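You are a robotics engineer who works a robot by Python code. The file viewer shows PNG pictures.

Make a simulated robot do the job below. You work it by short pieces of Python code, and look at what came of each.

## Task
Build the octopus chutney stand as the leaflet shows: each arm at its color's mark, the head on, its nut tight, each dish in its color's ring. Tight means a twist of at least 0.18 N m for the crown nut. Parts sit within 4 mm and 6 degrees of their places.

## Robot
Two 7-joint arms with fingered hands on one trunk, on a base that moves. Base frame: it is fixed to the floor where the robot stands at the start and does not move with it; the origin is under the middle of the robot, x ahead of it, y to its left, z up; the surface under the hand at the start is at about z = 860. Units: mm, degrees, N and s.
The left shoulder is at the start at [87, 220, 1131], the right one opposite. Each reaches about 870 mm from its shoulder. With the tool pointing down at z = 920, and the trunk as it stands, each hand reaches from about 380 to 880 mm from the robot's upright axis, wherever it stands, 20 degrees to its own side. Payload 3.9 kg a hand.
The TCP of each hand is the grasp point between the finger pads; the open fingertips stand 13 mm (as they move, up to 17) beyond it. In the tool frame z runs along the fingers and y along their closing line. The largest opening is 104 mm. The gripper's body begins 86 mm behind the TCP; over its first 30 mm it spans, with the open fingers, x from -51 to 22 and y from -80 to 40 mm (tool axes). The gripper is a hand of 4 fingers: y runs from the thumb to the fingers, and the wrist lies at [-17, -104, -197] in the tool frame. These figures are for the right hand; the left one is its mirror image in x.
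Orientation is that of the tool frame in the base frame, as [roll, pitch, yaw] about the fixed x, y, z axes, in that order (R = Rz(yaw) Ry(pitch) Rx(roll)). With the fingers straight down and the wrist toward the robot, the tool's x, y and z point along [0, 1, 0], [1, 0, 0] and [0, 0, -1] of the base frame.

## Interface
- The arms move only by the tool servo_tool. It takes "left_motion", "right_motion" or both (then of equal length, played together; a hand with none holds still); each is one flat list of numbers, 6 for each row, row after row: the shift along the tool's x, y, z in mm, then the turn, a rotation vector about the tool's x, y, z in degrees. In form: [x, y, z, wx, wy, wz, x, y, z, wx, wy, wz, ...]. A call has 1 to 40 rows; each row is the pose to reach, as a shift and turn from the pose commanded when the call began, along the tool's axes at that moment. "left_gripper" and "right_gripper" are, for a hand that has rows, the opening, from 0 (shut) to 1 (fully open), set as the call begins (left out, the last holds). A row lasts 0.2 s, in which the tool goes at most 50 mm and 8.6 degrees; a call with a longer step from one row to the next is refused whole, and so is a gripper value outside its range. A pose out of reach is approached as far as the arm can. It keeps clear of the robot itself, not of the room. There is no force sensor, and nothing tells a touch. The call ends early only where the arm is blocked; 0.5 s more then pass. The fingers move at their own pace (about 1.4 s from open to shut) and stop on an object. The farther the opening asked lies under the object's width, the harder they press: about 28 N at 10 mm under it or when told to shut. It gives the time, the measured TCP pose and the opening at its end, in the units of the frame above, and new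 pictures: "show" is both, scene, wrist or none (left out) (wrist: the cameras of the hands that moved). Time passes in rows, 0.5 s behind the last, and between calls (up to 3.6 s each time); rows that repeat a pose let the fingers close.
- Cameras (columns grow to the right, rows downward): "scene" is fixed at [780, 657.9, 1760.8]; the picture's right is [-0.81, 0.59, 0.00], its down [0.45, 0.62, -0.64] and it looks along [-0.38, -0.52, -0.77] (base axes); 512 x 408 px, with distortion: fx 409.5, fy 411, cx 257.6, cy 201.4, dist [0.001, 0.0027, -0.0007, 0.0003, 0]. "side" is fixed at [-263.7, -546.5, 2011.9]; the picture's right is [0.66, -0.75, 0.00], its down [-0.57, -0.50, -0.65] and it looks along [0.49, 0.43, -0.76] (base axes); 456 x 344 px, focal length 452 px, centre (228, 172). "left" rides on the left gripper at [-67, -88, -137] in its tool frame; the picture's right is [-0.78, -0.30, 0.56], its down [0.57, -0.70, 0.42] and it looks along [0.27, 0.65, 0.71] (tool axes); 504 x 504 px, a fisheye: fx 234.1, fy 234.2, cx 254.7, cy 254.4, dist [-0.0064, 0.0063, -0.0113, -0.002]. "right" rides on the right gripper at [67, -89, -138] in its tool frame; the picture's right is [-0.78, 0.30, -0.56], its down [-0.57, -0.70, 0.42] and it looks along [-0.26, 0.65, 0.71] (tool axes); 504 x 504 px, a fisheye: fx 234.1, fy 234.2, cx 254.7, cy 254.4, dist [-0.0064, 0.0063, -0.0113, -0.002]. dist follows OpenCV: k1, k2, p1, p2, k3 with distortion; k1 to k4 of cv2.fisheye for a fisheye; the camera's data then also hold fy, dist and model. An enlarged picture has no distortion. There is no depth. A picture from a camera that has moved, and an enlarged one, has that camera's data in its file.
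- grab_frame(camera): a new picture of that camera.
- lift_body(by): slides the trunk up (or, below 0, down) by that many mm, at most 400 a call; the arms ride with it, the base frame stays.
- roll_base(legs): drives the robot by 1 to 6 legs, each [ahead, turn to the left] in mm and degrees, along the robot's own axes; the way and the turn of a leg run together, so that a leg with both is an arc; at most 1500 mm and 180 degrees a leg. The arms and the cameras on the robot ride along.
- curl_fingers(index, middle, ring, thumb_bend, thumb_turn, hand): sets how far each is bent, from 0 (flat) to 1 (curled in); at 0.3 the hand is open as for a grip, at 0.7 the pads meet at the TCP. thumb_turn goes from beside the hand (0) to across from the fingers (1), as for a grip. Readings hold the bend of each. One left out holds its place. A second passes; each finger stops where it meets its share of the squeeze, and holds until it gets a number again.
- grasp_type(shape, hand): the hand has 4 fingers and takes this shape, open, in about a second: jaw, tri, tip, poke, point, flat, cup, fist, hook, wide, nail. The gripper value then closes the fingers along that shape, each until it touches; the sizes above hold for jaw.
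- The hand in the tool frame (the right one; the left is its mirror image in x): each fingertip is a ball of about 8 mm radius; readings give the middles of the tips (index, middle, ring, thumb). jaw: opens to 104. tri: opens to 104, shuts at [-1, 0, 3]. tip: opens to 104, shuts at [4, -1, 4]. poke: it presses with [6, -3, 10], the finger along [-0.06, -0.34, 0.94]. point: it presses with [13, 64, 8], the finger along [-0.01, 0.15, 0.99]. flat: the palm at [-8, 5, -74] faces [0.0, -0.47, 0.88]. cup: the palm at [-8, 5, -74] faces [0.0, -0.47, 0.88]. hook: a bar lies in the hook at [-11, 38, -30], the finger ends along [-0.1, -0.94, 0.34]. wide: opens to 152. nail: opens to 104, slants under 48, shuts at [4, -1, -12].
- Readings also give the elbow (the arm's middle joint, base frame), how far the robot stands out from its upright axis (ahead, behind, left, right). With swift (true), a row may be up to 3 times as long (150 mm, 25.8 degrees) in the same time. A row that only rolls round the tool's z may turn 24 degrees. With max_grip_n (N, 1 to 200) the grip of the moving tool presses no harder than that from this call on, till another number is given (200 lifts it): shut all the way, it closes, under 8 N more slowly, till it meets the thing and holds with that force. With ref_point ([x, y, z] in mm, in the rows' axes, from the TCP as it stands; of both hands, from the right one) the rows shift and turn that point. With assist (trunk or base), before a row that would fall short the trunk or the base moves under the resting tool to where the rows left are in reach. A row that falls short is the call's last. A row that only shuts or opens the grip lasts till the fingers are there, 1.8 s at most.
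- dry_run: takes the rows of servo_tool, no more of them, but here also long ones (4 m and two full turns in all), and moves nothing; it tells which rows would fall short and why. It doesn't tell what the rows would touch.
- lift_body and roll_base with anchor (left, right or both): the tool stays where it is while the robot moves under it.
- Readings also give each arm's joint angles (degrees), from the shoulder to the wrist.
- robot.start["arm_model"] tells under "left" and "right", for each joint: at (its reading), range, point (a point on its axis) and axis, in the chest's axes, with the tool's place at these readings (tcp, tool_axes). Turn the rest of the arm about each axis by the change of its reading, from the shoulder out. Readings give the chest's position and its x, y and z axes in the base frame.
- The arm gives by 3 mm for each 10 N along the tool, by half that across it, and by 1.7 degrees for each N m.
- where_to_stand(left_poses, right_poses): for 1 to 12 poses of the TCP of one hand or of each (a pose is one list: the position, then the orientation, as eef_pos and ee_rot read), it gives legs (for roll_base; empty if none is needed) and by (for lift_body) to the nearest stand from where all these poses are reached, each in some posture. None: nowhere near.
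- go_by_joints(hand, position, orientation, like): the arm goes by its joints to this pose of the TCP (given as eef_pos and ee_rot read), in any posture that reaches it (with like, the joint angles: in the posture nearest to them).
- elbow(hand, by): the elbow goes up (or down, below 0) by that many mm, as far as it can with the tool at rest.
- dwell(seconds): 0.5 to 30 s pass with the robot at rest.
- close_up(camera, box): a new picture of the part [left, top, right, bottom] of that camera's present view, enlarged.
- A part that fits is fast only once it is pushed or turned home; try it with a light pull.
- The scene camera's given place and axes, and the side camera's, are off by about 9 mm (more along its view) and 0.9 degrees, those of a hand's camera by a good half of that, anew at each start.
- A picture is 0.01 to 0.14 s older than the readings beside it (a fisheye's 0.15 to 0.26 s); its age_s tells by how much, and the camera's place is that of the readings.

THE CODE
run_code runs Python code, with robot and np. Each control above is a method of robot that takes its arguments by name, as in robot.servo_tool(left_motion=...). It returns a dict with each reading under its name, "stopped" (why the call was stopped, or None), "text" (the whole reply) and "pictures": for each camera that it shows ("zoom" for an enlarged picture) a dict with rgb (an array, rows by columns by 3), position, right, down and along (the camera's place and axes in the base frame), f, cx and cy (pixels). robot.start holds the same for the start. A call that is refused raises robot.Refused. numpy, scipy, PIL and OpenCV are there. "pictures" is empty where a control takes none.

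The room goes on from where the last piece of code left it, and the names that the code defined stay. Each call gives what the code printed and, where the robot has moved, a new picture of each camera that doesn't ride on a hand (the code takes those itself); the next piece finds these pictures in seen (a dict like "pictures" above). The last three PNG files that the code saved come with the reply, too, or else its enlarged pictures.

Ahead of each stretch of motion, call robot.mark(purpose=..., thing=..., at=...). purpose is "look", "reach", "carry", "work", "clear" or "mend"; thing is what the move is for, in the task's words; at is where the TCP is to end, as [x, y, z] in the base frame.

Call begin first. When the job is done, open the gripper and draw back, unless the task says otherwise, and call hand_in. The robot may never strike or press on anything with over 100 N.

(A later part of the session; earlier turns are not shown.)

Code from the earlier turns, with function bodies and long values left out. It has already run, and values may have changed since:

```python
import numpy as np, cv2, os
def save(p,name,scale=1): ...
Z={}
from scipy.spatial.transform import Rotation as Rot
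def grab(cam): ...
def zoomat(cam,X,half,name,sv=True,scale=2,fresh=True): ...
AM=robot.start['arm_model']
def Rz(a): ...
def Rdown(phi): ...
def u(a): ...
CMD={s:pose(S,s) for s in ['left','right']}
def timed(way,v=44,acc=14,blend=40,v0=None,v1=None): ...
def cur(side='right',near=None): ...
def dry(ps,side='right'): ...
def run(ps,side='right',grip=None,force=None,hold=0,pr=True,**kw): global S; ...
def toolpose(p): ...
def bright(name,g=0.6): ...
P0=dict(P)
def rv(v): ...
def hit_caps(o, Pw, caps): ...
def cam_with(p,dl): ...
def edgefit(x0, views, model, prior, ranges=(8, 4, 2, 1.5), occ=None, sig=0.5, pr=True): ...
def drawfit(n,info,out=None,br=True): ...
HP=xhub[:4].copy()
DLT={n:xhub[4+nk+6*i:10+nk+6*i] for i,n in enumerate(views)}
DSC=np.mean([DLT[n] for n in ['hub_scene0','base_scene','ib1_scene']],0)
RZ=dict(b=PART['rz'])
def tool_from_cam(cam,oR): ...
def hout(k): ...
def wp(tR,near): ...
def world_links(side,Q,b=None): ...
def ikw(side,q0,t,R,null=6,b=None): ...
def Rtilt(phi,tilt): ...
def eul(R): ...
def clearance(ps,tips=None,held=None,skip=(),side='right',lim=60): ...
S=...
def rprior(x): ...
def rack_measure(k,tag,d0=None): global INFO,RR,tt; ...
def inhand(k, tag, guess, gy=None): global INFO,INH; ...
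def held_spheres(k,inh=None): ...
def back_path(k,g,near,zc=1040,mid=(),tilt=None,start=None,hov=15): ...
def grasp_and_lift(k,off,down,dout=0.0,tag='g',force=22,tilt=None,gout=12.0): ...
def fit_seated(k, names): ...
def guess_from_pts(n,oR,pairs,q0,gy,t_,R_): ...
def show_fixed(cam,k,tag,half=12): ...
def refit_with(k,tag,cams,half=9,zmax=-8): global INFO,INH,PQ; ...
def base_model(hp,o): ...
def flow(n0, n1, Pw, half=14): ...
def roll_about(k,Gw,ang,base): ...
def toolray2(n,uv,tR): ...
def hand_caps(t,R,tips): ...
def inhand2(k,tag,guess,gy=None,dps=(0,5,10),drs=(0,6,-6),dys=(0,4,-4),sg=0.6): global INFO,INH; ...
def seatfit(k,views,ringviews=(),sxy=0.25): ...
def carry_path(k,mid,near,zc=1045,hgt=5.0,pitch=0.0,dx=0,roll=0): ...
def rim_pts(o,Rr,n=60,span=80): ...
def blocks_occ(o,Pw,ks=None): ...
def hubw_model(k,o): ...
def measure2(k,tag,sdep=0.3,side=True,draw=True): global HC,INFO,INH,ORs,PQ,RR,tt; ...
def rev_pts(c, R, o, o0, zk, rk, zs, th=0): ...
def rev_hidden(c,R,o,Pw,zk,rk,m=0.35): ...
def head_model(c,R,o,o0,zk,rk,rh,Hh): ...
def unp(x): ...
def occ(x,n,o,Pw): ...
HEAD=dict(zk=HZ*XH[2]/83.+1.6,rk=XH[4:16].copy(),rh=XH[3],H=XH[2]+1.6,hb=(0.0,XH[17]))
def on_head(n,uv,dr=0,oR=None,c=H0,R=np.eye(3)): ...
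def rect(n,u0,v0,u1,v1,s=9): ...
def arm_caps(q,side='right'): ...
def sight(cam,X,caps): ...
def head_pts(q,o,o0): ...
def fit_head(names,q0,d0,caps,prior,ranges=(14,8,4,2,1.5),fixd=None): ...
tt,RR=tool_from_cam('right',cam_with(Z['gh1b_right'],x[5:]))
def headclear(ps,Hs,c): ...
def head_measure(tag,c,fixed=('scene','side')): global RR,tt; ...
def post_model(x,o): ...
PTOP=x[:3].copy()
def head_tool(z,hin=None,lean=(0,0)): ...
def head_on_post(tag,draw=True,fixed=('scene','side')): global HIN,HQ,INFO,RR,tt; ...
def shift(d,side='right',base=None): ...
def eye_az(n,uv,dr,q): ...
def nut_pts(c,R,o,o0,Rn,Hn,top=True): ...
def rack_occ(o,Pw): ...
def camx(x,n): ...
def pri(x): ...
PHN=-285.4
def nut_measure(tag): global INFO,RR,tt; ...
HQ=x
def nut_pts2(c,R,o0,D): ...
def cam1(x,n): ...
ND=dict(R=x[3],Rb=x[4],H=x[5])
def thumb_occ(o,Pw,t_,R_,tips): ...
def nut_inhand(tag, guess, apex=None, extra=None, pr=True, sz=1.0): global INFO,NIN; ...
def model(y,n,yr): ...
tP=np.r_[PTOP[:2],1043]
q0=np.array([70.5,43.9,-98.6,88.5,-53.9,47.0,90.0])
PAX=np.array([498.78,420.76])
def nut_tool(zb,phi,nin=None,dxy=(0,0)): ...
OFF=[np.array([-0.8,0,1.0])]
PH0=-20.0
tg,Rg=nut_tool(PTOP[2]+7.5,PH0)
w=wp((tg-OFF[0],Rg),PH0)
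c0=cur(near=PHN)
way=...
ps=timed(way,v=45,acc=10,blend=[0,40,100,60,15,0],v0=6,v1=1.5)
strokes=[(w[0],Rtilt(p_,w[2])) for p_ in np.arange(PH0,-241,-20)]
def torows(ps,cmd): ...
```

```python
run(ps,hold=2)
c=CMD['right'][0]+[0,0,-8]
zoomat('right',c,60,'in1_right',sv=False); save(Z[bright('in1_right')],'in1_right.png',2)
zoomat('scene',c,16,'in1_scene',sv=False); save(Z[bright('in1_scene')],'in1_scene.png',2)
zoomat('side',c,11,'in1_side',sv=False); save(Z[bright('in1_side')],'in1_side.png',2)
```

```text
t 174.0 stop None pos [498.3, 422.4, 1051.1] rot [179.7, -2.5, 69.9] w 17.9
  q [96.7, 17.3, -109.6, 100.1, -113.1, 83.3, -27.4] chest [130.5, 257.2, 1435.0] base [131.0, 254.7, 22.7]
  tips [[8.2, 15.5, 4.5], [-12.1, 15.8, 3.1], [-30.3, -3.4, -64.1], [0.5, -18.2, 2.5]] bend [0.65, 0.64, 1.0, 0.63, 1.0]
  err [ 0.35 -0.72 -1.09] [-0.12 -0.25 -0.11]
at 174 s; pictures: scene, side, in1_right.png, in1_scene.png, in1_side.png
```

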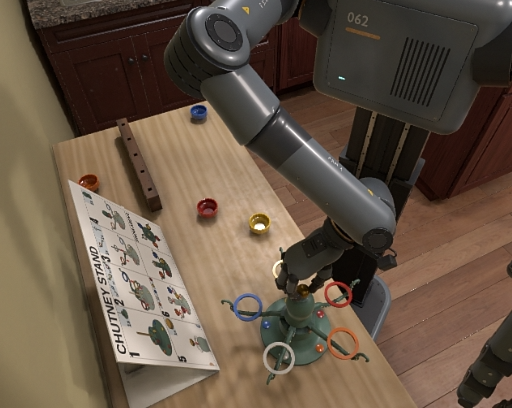

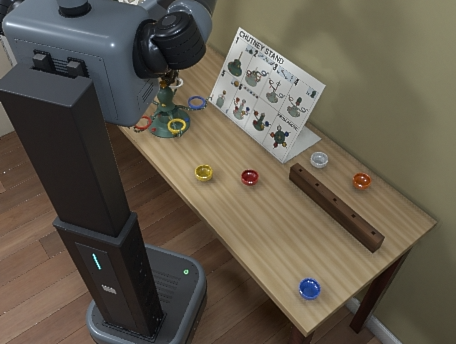

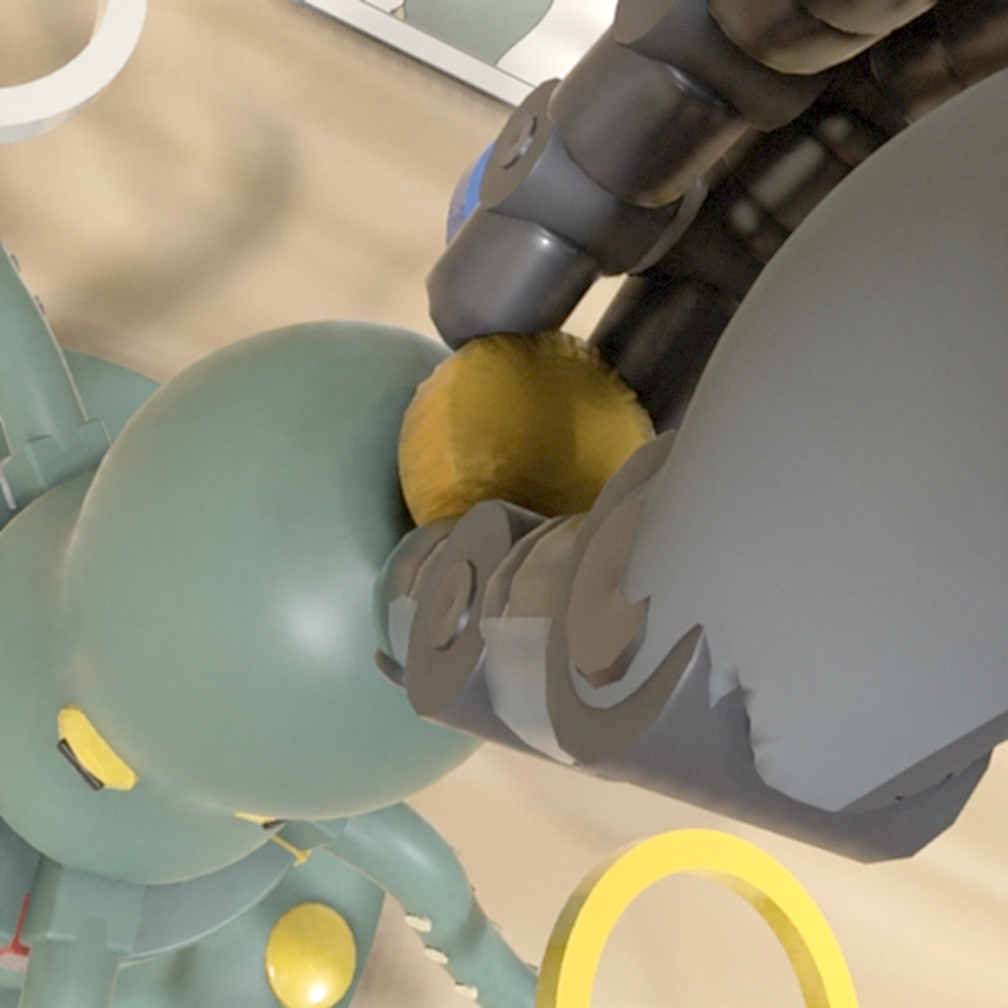

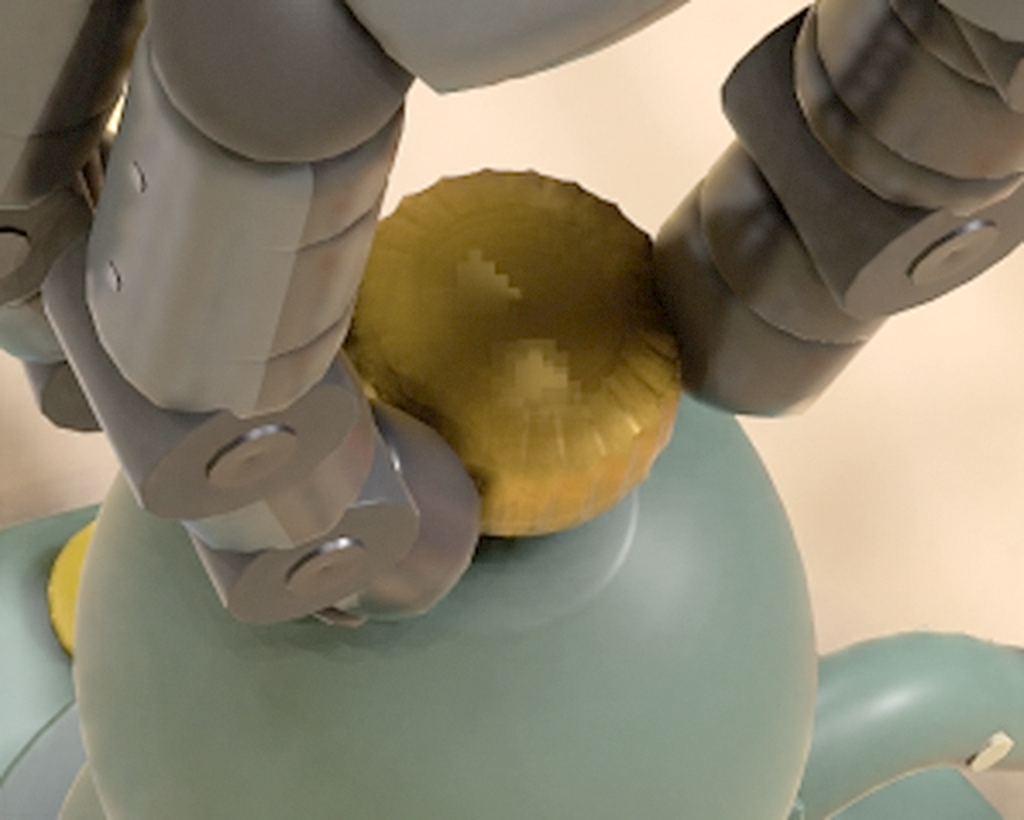

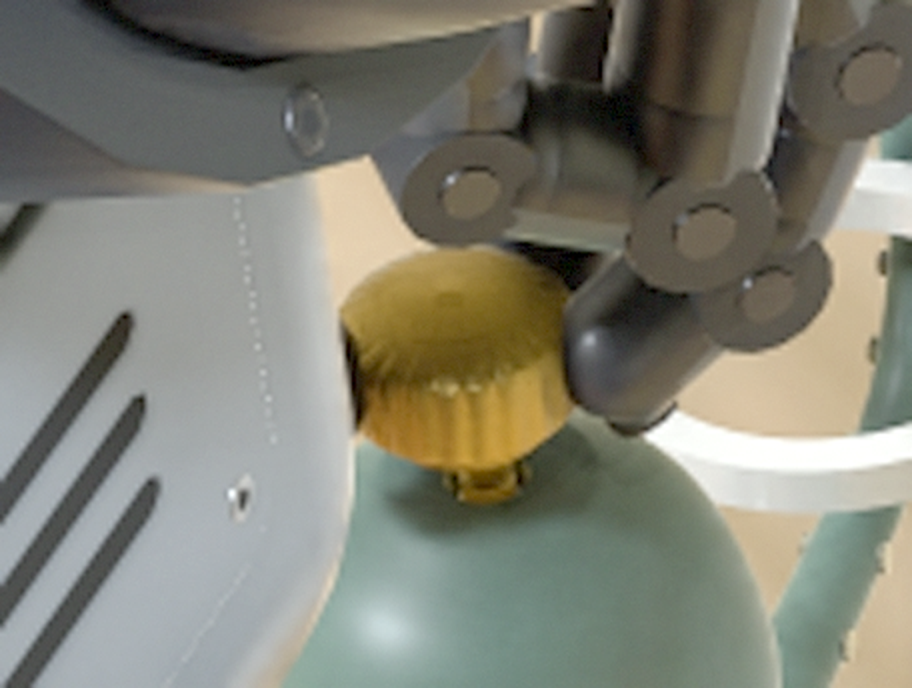

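```python
def body_occ(n,o,Pw):
    # the robot's own trunk edge in the side camera
    return np.zeros(len(Pw),bool)
def nut_on_post(tag,guess=None,cams=('scene','side'),draw=True,sxy=3.0,sl=4.0,held=True,ranges=(14,8,4,2,1.5)):
    global tt,RR,NQ,NIN,INFO
    tc,Rc=CMD['right']; tt,RR=tc+OFF[0],Rc
    if guess is None:
        c=tt+RR@NIN[:3]; a=RR@rv([NIN[3],NIN[4],0])@[0,0,-1]; guess=np.r_[c,-np.degrees(a[1]),np.degrees(a[0])]
    c=guess[:3]; pr_=grab('right'); t_,R_=toolpose(pr_); d0=np.r_[tt-t_,0,0,0]; views=[tag+'n_right',tag+'h_right']
    zoomat('right',c+[0,0,6]-d0[:3],30,views[0],sv=False,fresh=False); zoomat('right',HQ[:3]+[0,0,52]-d0[:3],66,views[1],sv=False,fresh=False)
    for cam in cams: zoomat(cam,c+[0,0,3],12 if cam=='scene' else 8,tag+'_'+cam,sv=False); views.append(tag+'_'+cam)
    caps=[(a_,b_,r_-0.5) for a_,b_,r_ in hand_caps(tt,RR,S['right_fingertips'])]; OK={}
    def cam(x,n): return cam_with(Z[n],x[5:11] if n.endswith('right') else DSC if n.endswith('scene') else DLT['hub_side0'])
    def model(x,n,xr):
        oR=cam(x,n); o0=cam(xr,n)[0]
        if n.endswith('h_right'):
            P_,T_,OK[n]=head_pts(HQ,oR[0],o0); return oR,P_,T_
        R=rv([x[3],x[4],0]); P_,T_=nut_pts2(np.zeros(3),np.eye(3),o0-xr[:3],ND); return oR,P_@R.T+x[:3],T_@R.T
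    def occ(x,n,o,Pw):
        m=hit_caps(o,Pw,caps)
        if n.endswith('right'): m|=thumb_occ(o,Pw,tt,RR,S['right_fingertips'])
        if n.endswith('h_right'): m|=~OK[n]|rev_hidden(HQ[:3],np.eye(3),o,Pw,HEAD['zk'],HEAD['rk'],0.6)|hit_caps(o,Pw,[(x[:3]+[0,0,4],x[:3]+[0,0,6],14.5)])|(np.hypot(*(Pw-HQ[:3]).T[:2])<6)
        return m
    x,sd,INFO=edgefit(np.r_[guess,d0],views,model,lambda x:np.r_[(x[:3]-guess[:3])/[sxy,sxy,4],(x[3:5]-guess[3:5])/sl,(x[5:8]-d0[:3])/3,x[8:]/0.2],ranges,occ,sig=0.8)
    tt,RR=tool_from_cam('right',cam(x,views[0])); NQ=x[:5].copy(); a=rv([x[3],x[4],0])[:,2]; al=RR.T@a; old=NIN
    nin=np.r_[RR.T@(x[:3]-tt),np.degrees(al[1]),-np.degrees(al[0])]
    if held: NIN=nin
    print('  band bottom rel post top',np.r_[x[:2]-PAX,x[2]-PTOP[2]].round(2),'lean',np.degrees(a[:2]).round(1),'sd',sd[:5].round(2),'| tool-cmd',(tt-tc).round(2),'twist %.2f'%np.degrees(Rot.from_matrix(RR@Rc.T).as_rotvec())[2])
    print('  in hand',nin.round(2),'change',(nin-old).round(2))
    if draw:
        for n in views[:1]+views[2:]: drawfit(n,INFO)
    return x
x=nut_on_post('in1')
```

```text
in1n_right n 50 med|e| 0.46 inl 34
   in1h_right n 51 med|e| 0.62 inl 26
   in1_scene n 68 med|e| 0.65 inl 37
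   in1_side n 75 med|e| 0.51 inl 47
  band bottom rel post top [-2.13 -0.81  6.71] lean [0.5 1.1] sd [0.04 0.03 0.03 0.16 0.21] | tool-cmd [-1.93 -0.84 -1.45] twist -0.14
  in hand [-2.32  1.35  9.    0.41 -3.43] change [-0.19 -0.99 -1.66  0.39 -0.9 ]
at 174 s; pictures: in1n_right_fit.png, in1_scene_fit.png, in1_side_fit.png
```

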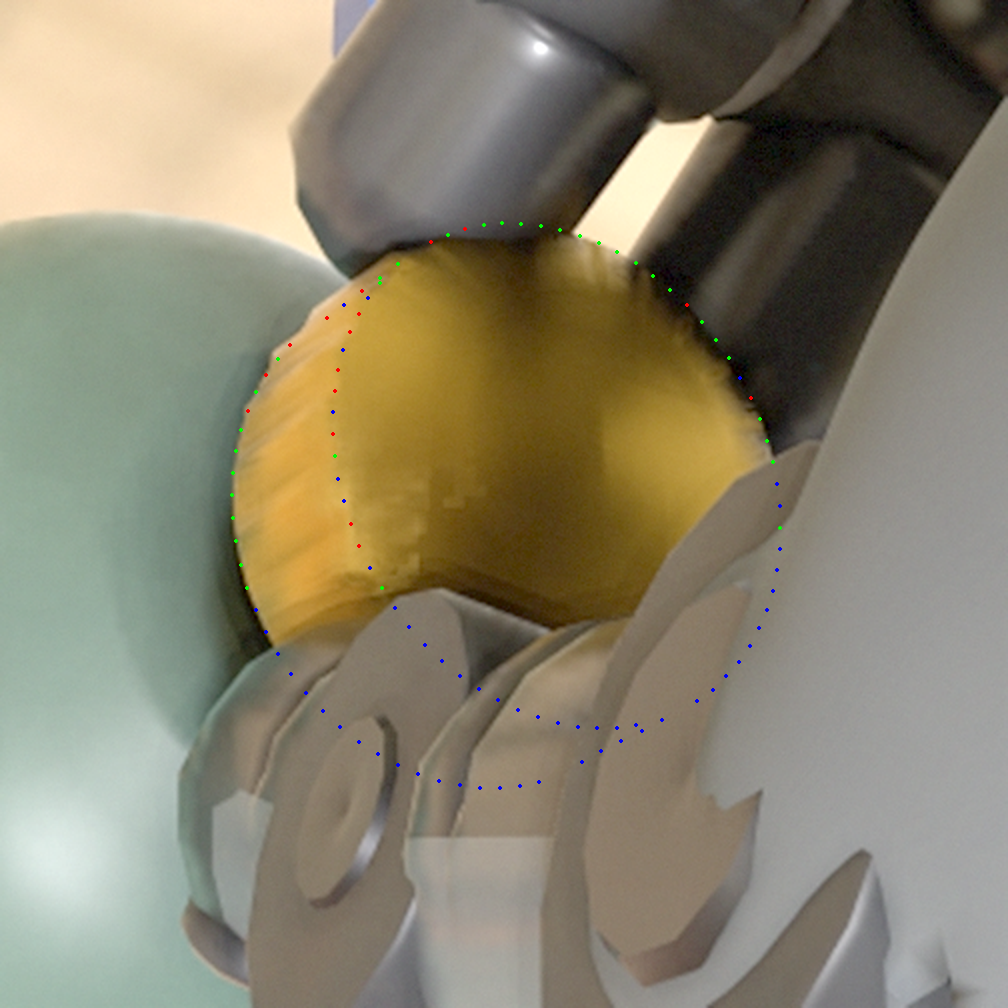

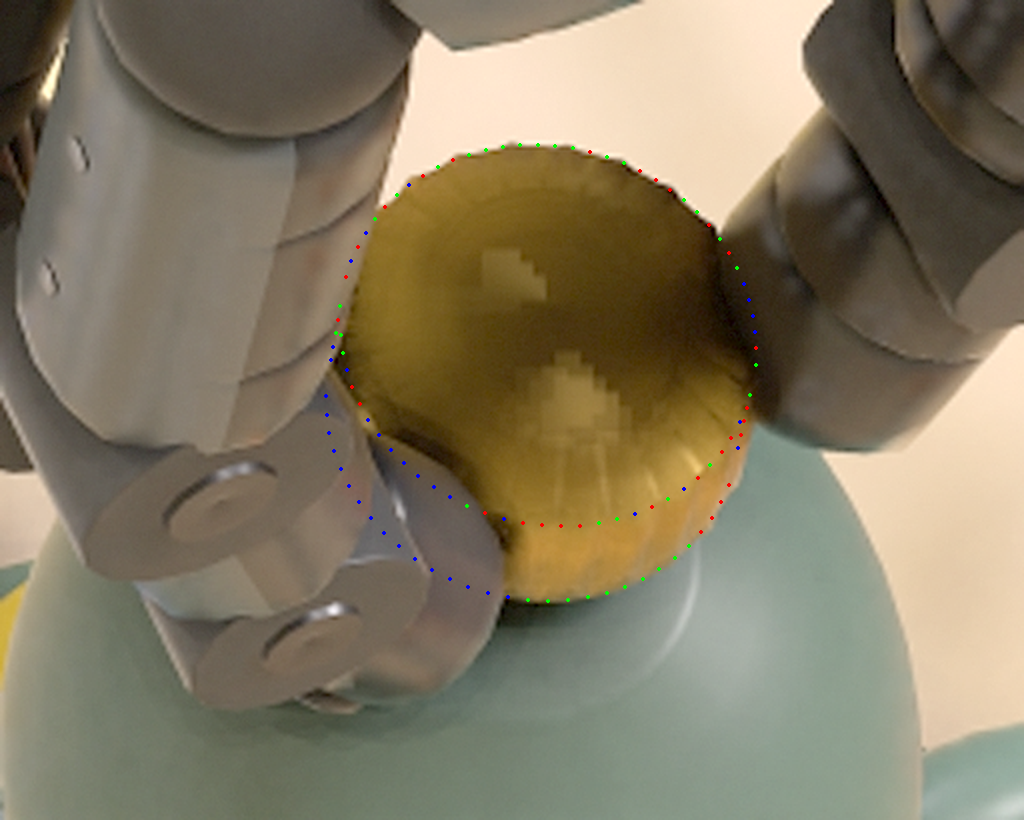

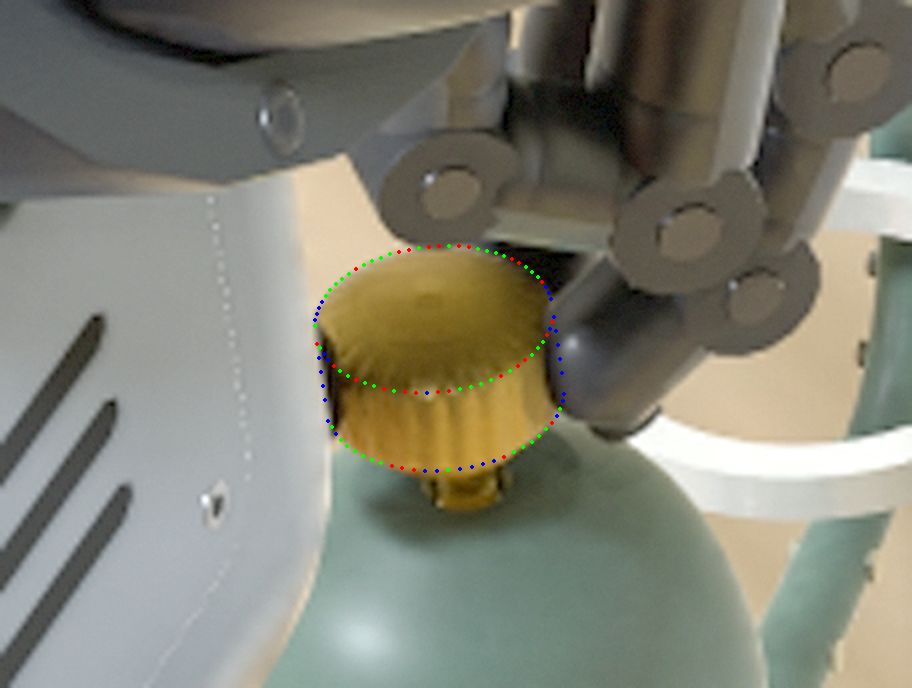

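```python
OFF=[tt-CMD['right'][0]]
run([shift([0.9,0.35,-1.0]),shift([1.5,0.55,-2.6]),shift([1.55,0.6,-3.4])],hold=1)
x=nut_on_post('in2'); drawfit('in2h_right',INFO)
```

```text
t 174.9 stop None pos [500.3, 424.7, 1047.4] rot [179.8, -2.5, 69.9] w 17.9
  q [96.4, 17.0, -109.7, 99.3, -113.3, 83.0, -27.7] chest [130.7, 257.2, 1435.0] base [131.0, 254.7, 22.7]
  tips [[8.2, 15.5, 4.5], [-12.1, 15.8, 3.1], [-30.3, -3.4, -64.1], [0.5, -18.2, 2.5]] bend [0.65, 0.64, 1.0, 0.63, 1.0]
  err [ 0.8   0.98 -1.39] [-0.08 -0.16 -0.11]
   in2n_right n 48 med|e| 0.48 inl 30
   in2h_right n 46 med|e| 0.54 inl 26
   in2_scene n 72 med|e| 0.62 inl 42
   in2_side n 55 med|e| 0.61 inl 33
  band bottom rel post top [-0.45  1.44  4.17] lean [1.8 1.1] sd [0.05 0.03 0.04 0.16 0.24] | tool-cmd [-1.65  0.67 -0.78] twist -0.08
  in hand [-2.25  1.17  8.81  1.52 -3.99] change [ 0.07 -0.18 -0.19  1.11 -0.57]
at 175 s; pictures: scene, side, in2_scene_fit.png, in2_side_fit.png, in2h_right_fit.png
```

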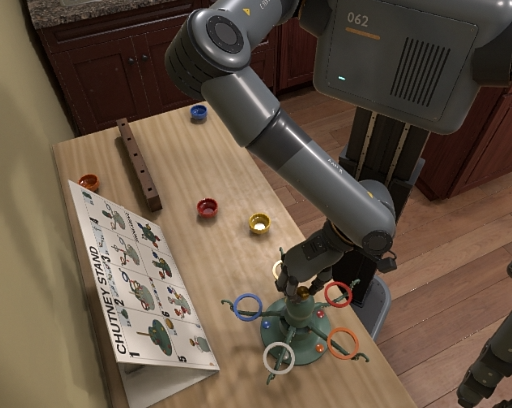

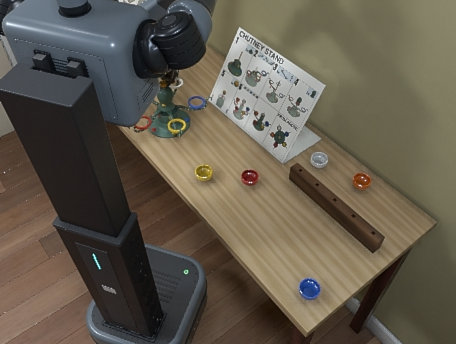

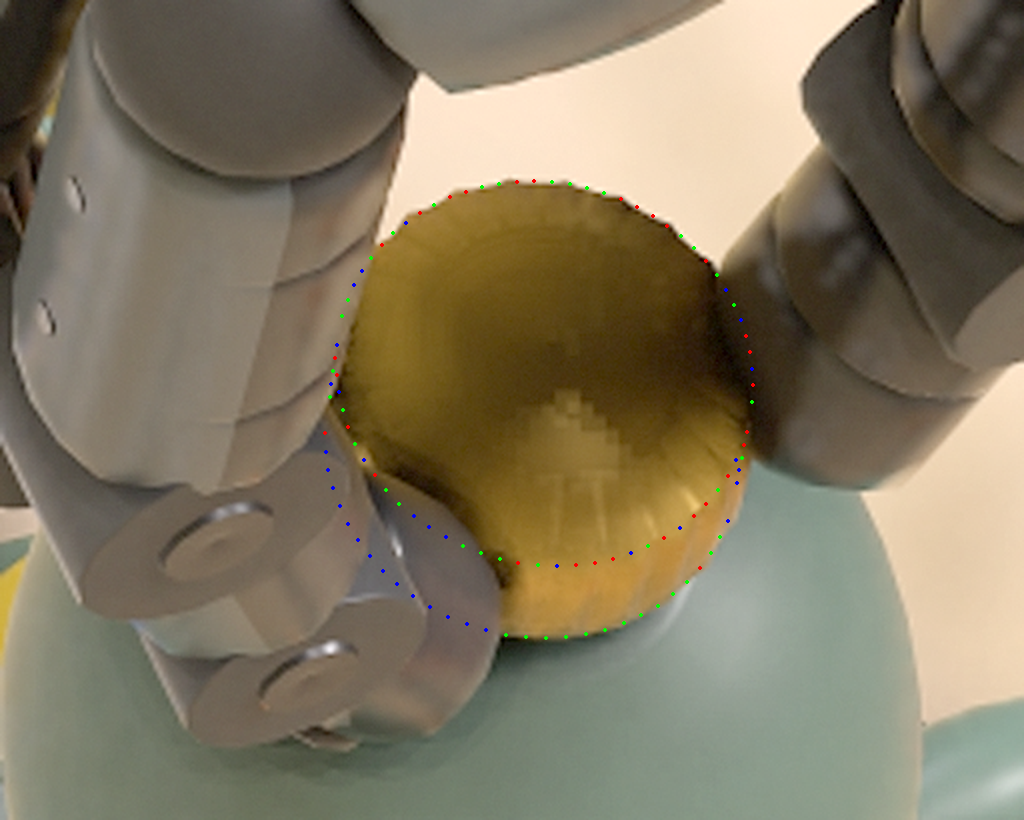

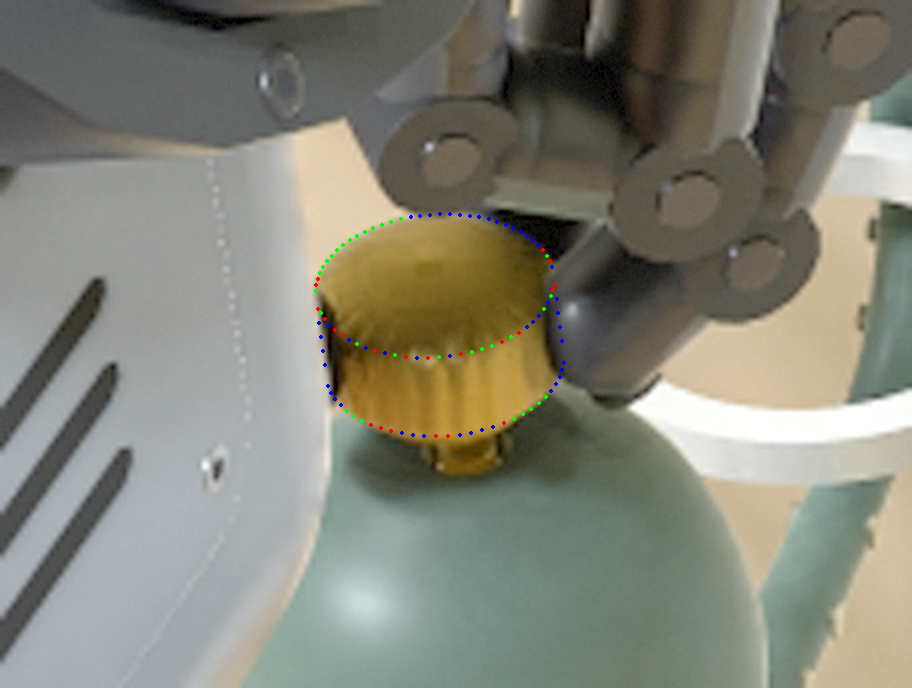

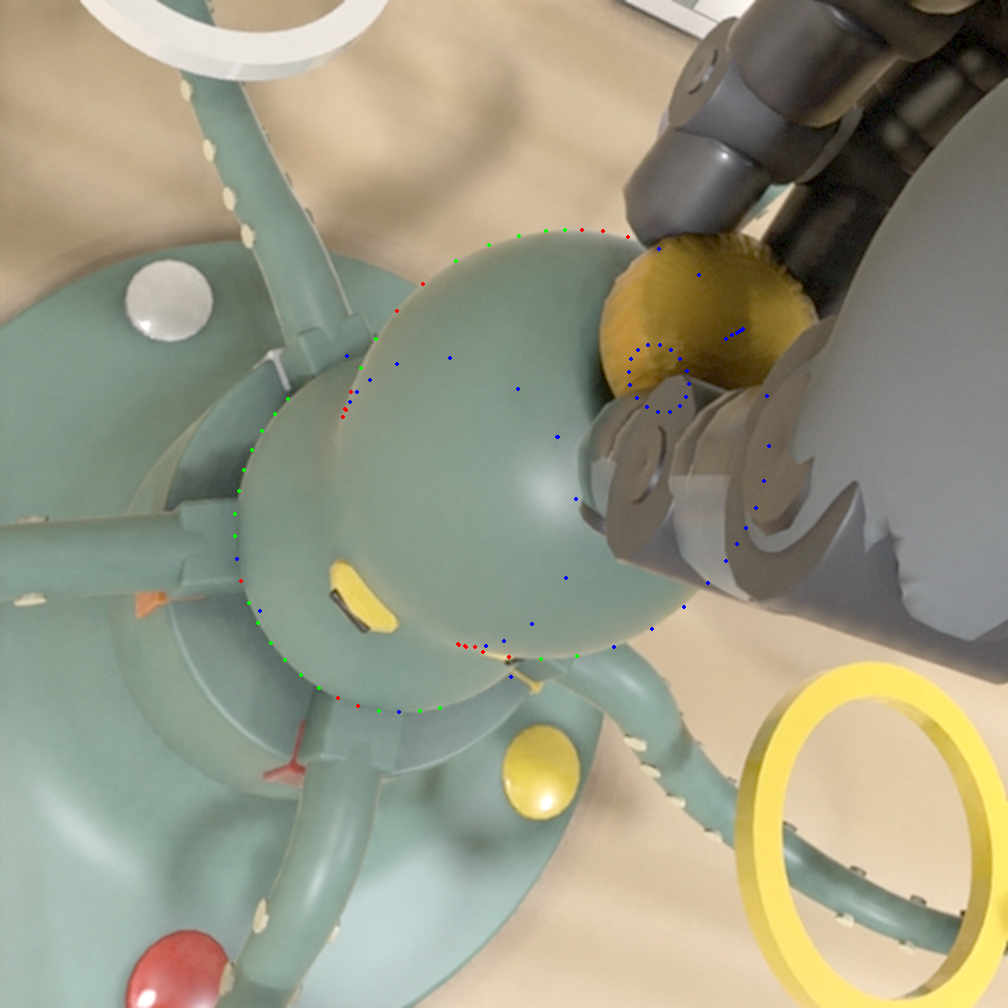

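```python
OFF=[tt-CMD['right'][0]]
run([shift([0.3,-0.8,-0.4]),shift([0.35,-1.05,-1.6]),shift([0.35,-1.05,-3.2])],hold=1)
x=nut_on_post('in3')
```

```text
t 176.0 stop None pos [499.2, 423.5, 1046.0] rot [179.8, -2.5, 69.9] w 17.9
  q [96.2, 17.1, -110.0, 99.5, -113.7, 82.8, -27.4] chest [130.6, 257.7, 1435.0] base [131.0, 254.7, 22.7]
  tips [[8.2, 15.5, 4.5], [-12.1, 15.8, 3.1], [-30.3, -3.4, -64.1], [0.5, -18.2, 2.5]] bend [0.64, 0.64, 1.0, 0.63, 1.0]
  err [-0.65  0.83  0.41] [-0.08 -0.16 -0.11]
   in3n_right n 47 med|e| 0.39 inl 35
   in3h_right n 48 med|e| 0.75 inl 21
   in3_scene n 65 med|e| 0.62 inl 39
   in3_side n 66 med|e| 0.61 inl 35
  band bottom rel post top [-0.07 -0.41  1.54] lean [0.5 0.5] sd [0.04 0.03 0.04 0.17 0.27] | tool-cmd [-2.01 -0.1   0.4 ] twist -0.19
  in hand [-2.16  1.53  9.43  0.56 -3.02] change [ 0.08  0.36  0.62 -0.96  0.98]
at 176 s; pictures: scene, side, in3n_right_fit.png, in3_scene_fit.png, in3_side_fit.png
```

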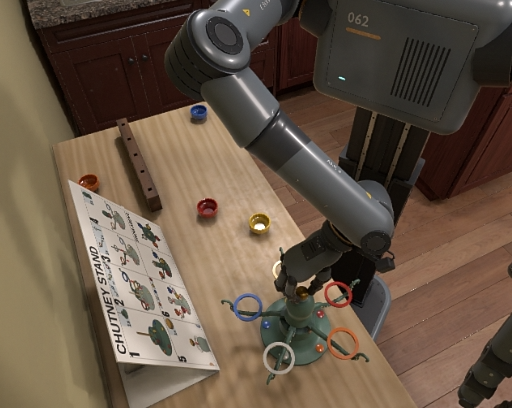

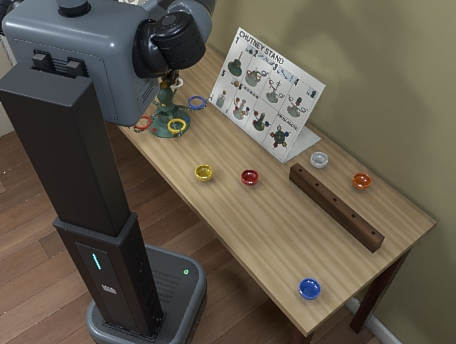

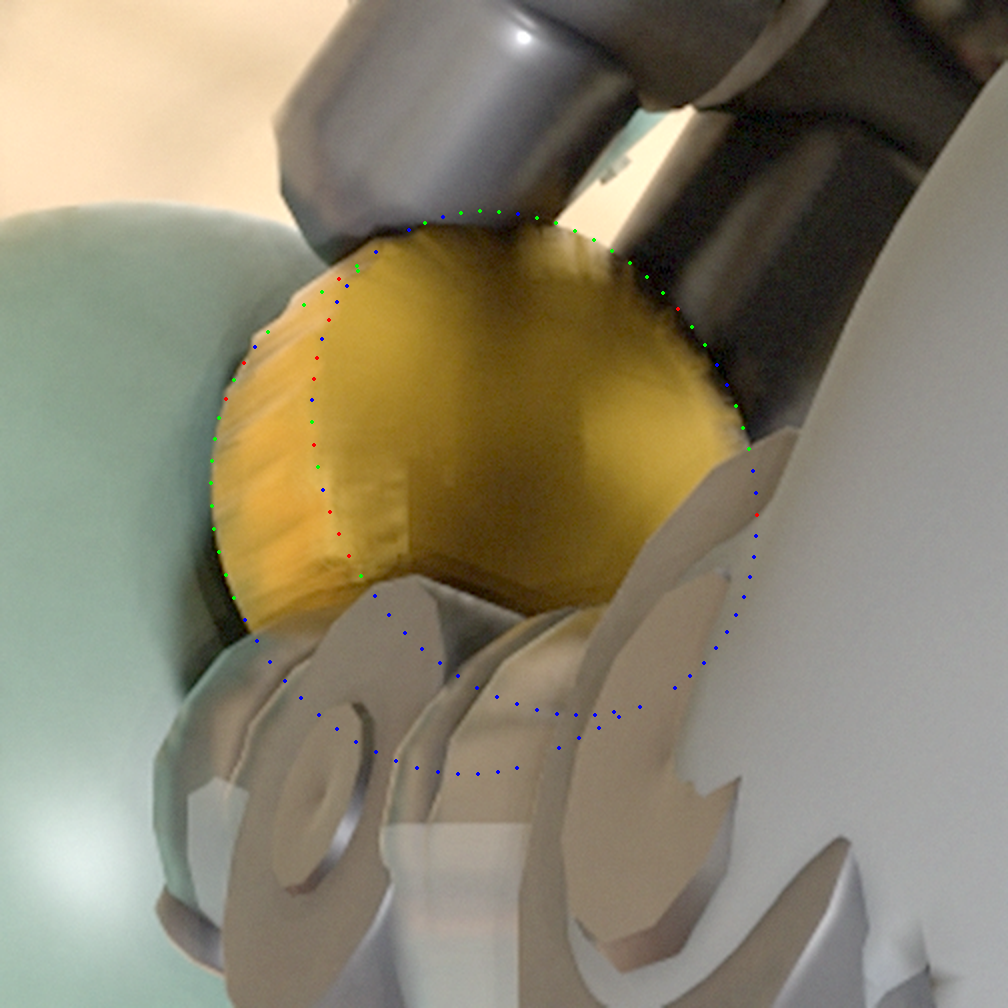

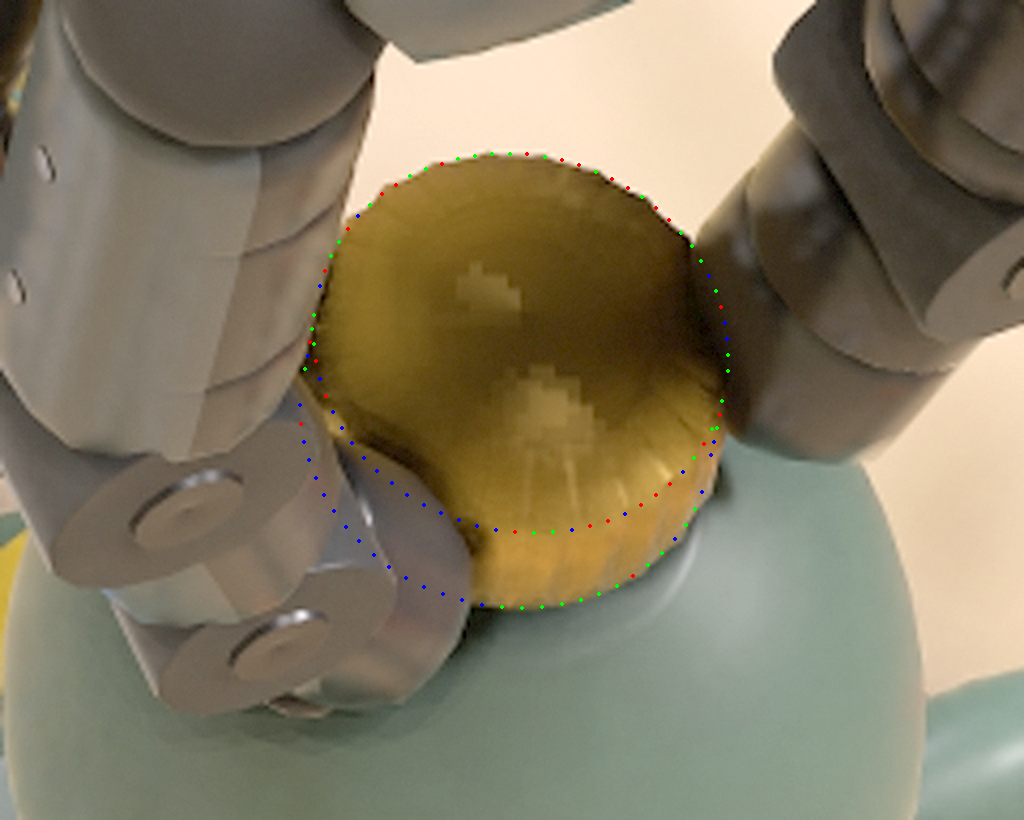

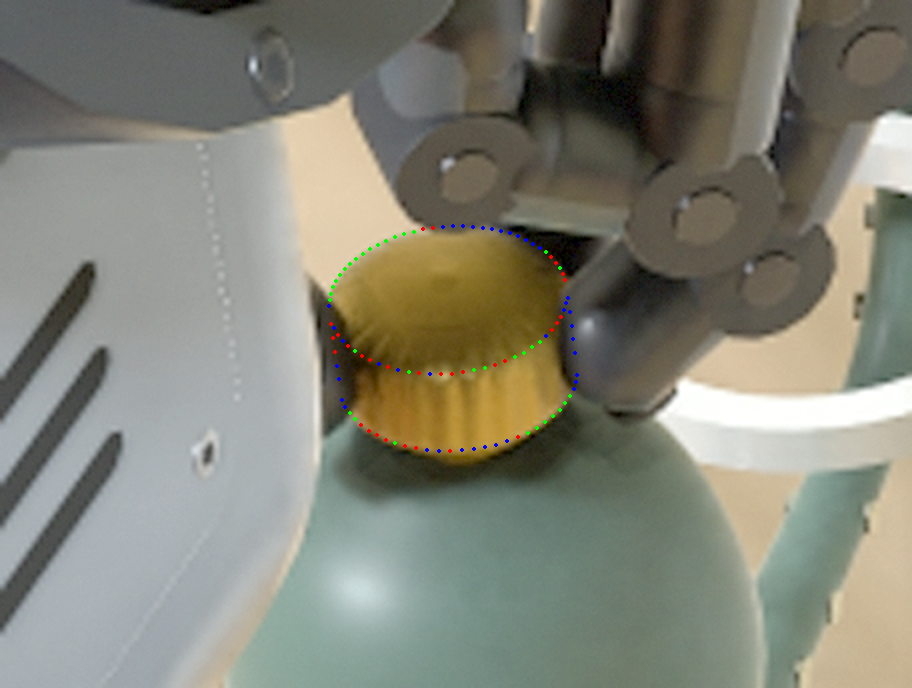

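```python
OFF=[tt-CMD['right'][0]]
run([shift([0,0.15,-1.2]),shift([0,0.2,-2.6]),shift([0,0.2,-3.6])],hold=1)
x=nut_on_post('in4')
```

```text
t 177.1 stop None pos [500.1, 423.9, 1044.6] rot [179.7, -2.5, 69.9] w 17.5
  q [96.0, 16.8, -110.1, 99.2, -113.8, 82.8, -27.4] chest [130.6, 257.5, 1435.1] base [131.0, 254.7, 22.6]
  tips [[8.2, 15.5, 4.5], [-12.1, 15.8, 3.1], [-30.3, -3.4, -64.1], [0.5, -18.2, 2.5]] bend [0.64, 0.64, 1.0, 0.63, 1.0]
  err [0.25 1.03 2.61] [-0.12 -0.25 -0.11]
   in4n_right n 43 med|e| 0.36 inl 32
   in4h_right n 47 med|e| 0.50 inl 29
   in4_scene n 78 med|e| 0.78 inl 36
   in4_side n 67 med|e| 0.39 inl 46
  band bottom rel post top [-0.15  0.03  0.31] lean [0.7 0.3] sd [0.04 0.03 0.03 0.18 0.23] | tool-cmd [-2.03 -0.01  1.96] twist -0.26
  in hand [-2.02  1.42  8.62  0.93 -2.94] change [ 0.14 -0.11 -0.81  0.37  0.08]
at 177 s; pictures: scene, side, in4n_right_fit.png, in4_scene_fit.png, in4_side_fit.png
```

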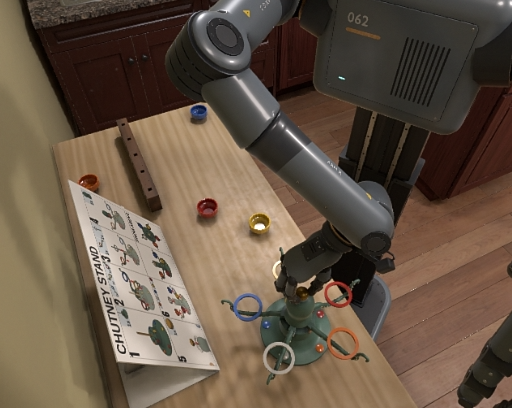

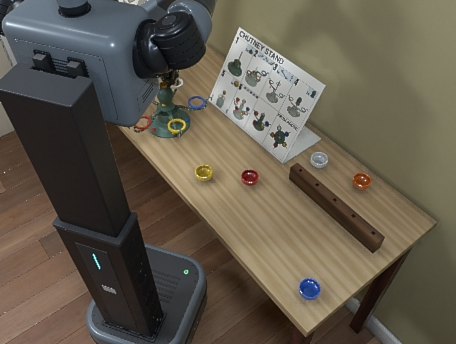

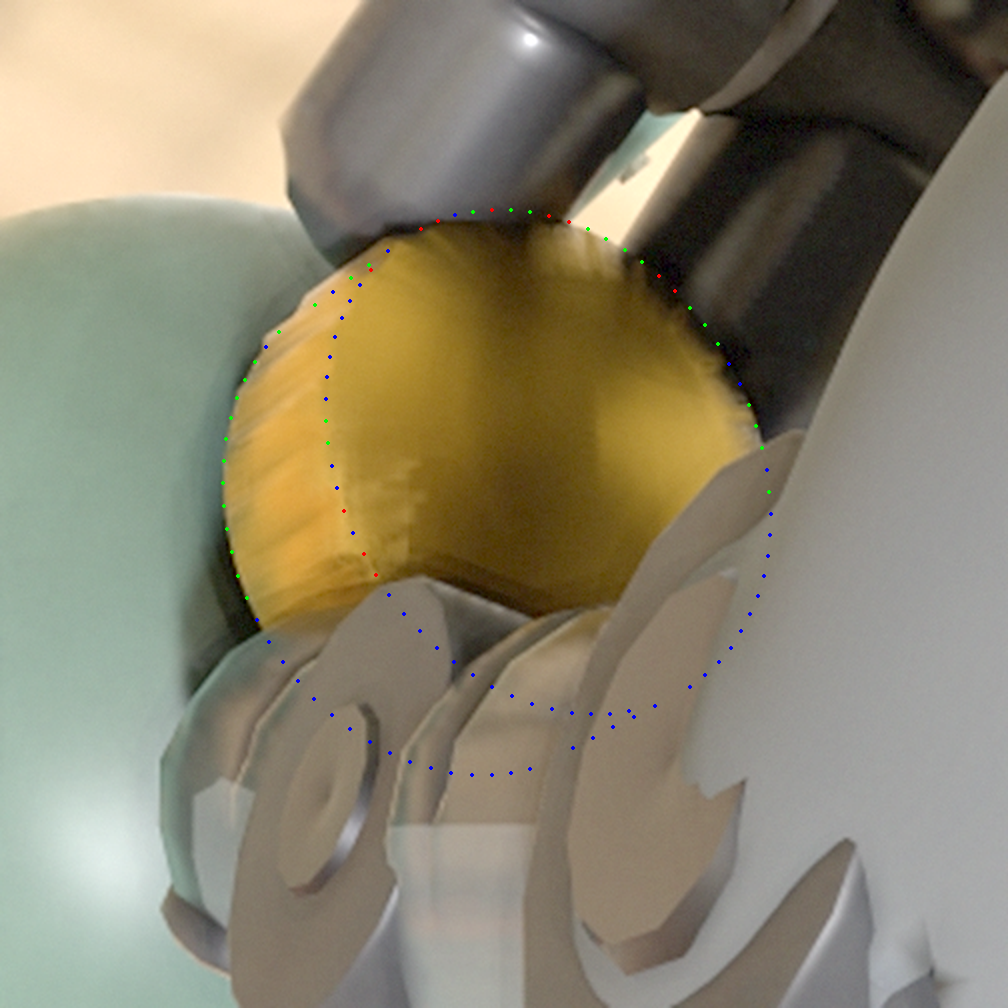

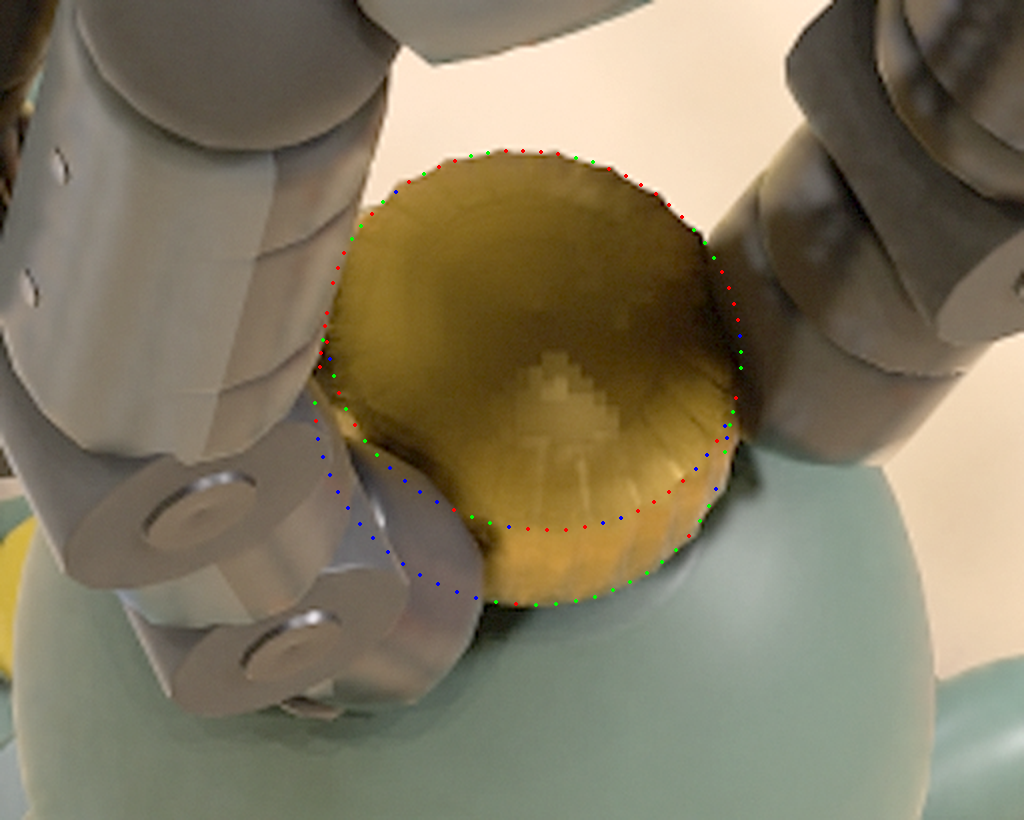

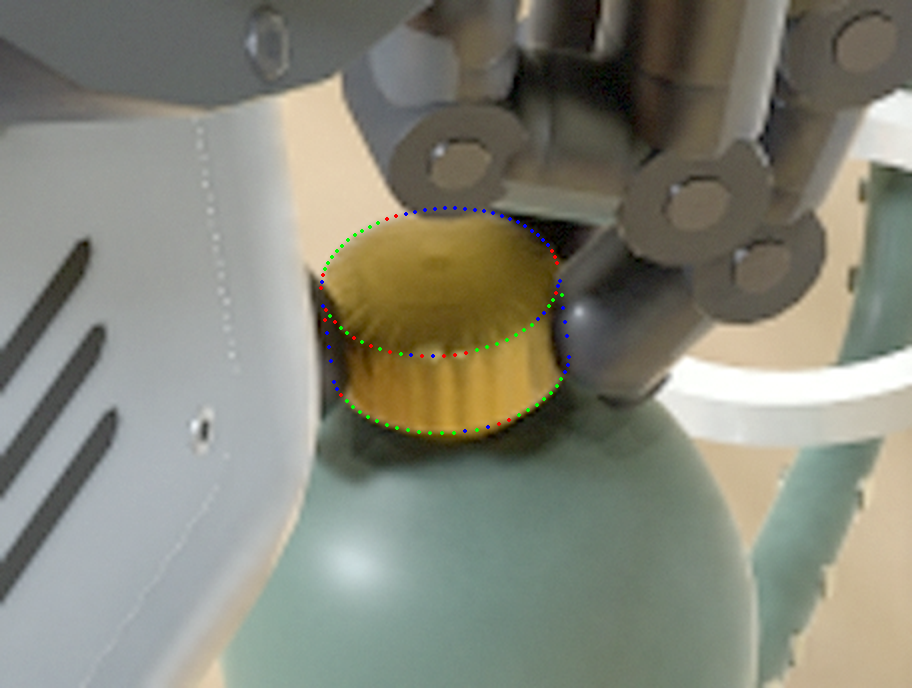

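```python
NQ0=NQ.copy(); ZN=[(0,NQ[2])]
zoomat('scene',HP[:3]+[0,0,-10],75,'ref_scene',sv=False); zoomat('side',HP[:3]+[0,0,-10],32,'ref_side',sv=False)
NC=np.array([-2.3,0.8,9.0])            # the nut in the commanded tool frame
tc,Rc=CMD['right']; AXC=tc+Rc@NC; print('axis in commanded space',AXC,AXC[:2]-PAX)
def turn_rows(angs,dz,axis=None,nc=None):
    tc,Rc=CMD['right']; nc=NC if nc is None else nc; a0=tc+Rc@nc; out=[]; T=abs(angs[-1])
    for a in angs:
        s=abs(a)/T; R=Rz(a)@Rc; p=a0+[0,0,dz*s]
        if axis is not None: p[:2]+=(axis-a0[:2])*min(1,2*s)
        out.append((p-R@nc,R))
    return out
def ramp(total,vmax,acc=3.0):
    T=abs(total); g=np.linspace(0,T,2000); vv=np.minimum(vmax,np.minimum(np.sqrt((0.4*acc)**2+2*acc*g),np.sqrt((0.4*acc)**2+2*acc*(T-g))))
    t=np.r_[0,np.cumsum(np.diff(g)/((vv[1:]+vv[:-1])/2))]; n=int(np.ceil(t[-1])); return np.sign(total)*np.interp(np.linspace(0,t[-1],n+1)[1:],t,g)
ps=turn_rows(ramp(-100,8.3),-0.4,axis=PAX+[1.5,0]); print(len(ps))
robot.mark(purpose='work',thing='crown nut',at=[float(v) for v in ps[-1][0]])
run(ps,hold=1)
OFF=[np.array([-1.2,0.7,1.8])]
x=nut_on_post('in5',guess=np.r_[PAX,NQ0[2]-0.4,0,0],cams=('side',),sxy=0.7,sl=1.5)
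def base_check(ref='ref'):
    zoomat('scene',HP[:3]+[0,0,-10],75,'chk_scene',sv=False); zoomat('side',HP[:3]+[0,0,-10],32,'chk_side',sv=False)
    pts=[HP[:3]+136*u(hout(k_))+[0,0,RZ[k_]-4] for k_ in 'bwory']
    print(' scene',flow(ref+'_scene','chk_scene',pts)); print(' side ',flow(ref+'_side','chk_side',[P0['dotr'],P0['doty'],P0['doto']]))
base_check()
```

```text
axis in commanded space [ 499.95  420.8  1032.89] [1.17 0.04]
15
t 180.4 stop None pos [503.4, 421.4, 1043.4] rot [179.8, -2.7, -29.7] w 17.4
  q [77.1, 15.8, -95.8, 64.7, -77.7, 98.3, 26.3] chest [130.8, 257.4, 1435.1] base [131.0, 254.7, 22.7]
  tips [[7.4, 14.1, 3.1], [-12.1, 15.8, 3.1], [-30.3, -3.4, -64.1], [0.5, -18.2, 2.5]] bend [0.65, 0.64, 1.0, 0.63, 1.0]
  err [1.07 0.9  1.81] [-0.24 -0.06  0.29]
   in5n_right n 51 med|e| 0.34 inl 36
   in5h_right n 46 med|e| 0.35 inl 33
   in5_side n 1 med|e| 0.23 inl 1
  band bottom rel post top [-0.27  0.1   0.42] lean [ 0.6 -1.8] sd [0.17 0.13 0.2  0.33 0.25] | tool-cmd [-1.15  0.44  2.56] twist 0.12
  in hand [-2.67  1.38  8.68  1.47 -4.02] change [-0.65 -0.04  0.06  0.54 -1.08]
 scene [(0.95, [0.08, -0.07]), (0.98, [0.06, -0.01]), (0.99, [-0.04, 0.02]), (0, [0.0, 0.0]), (0, [0.0, 0.0])]
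 side  [(0.99, [-0.07, -0.01]), (0.96, [0.01, -0.04]), (0.97, [0.03, -0.05])]
at 180 s; pictures: scene, side, in5n_right_fit.png, in5_side_fit.png
```

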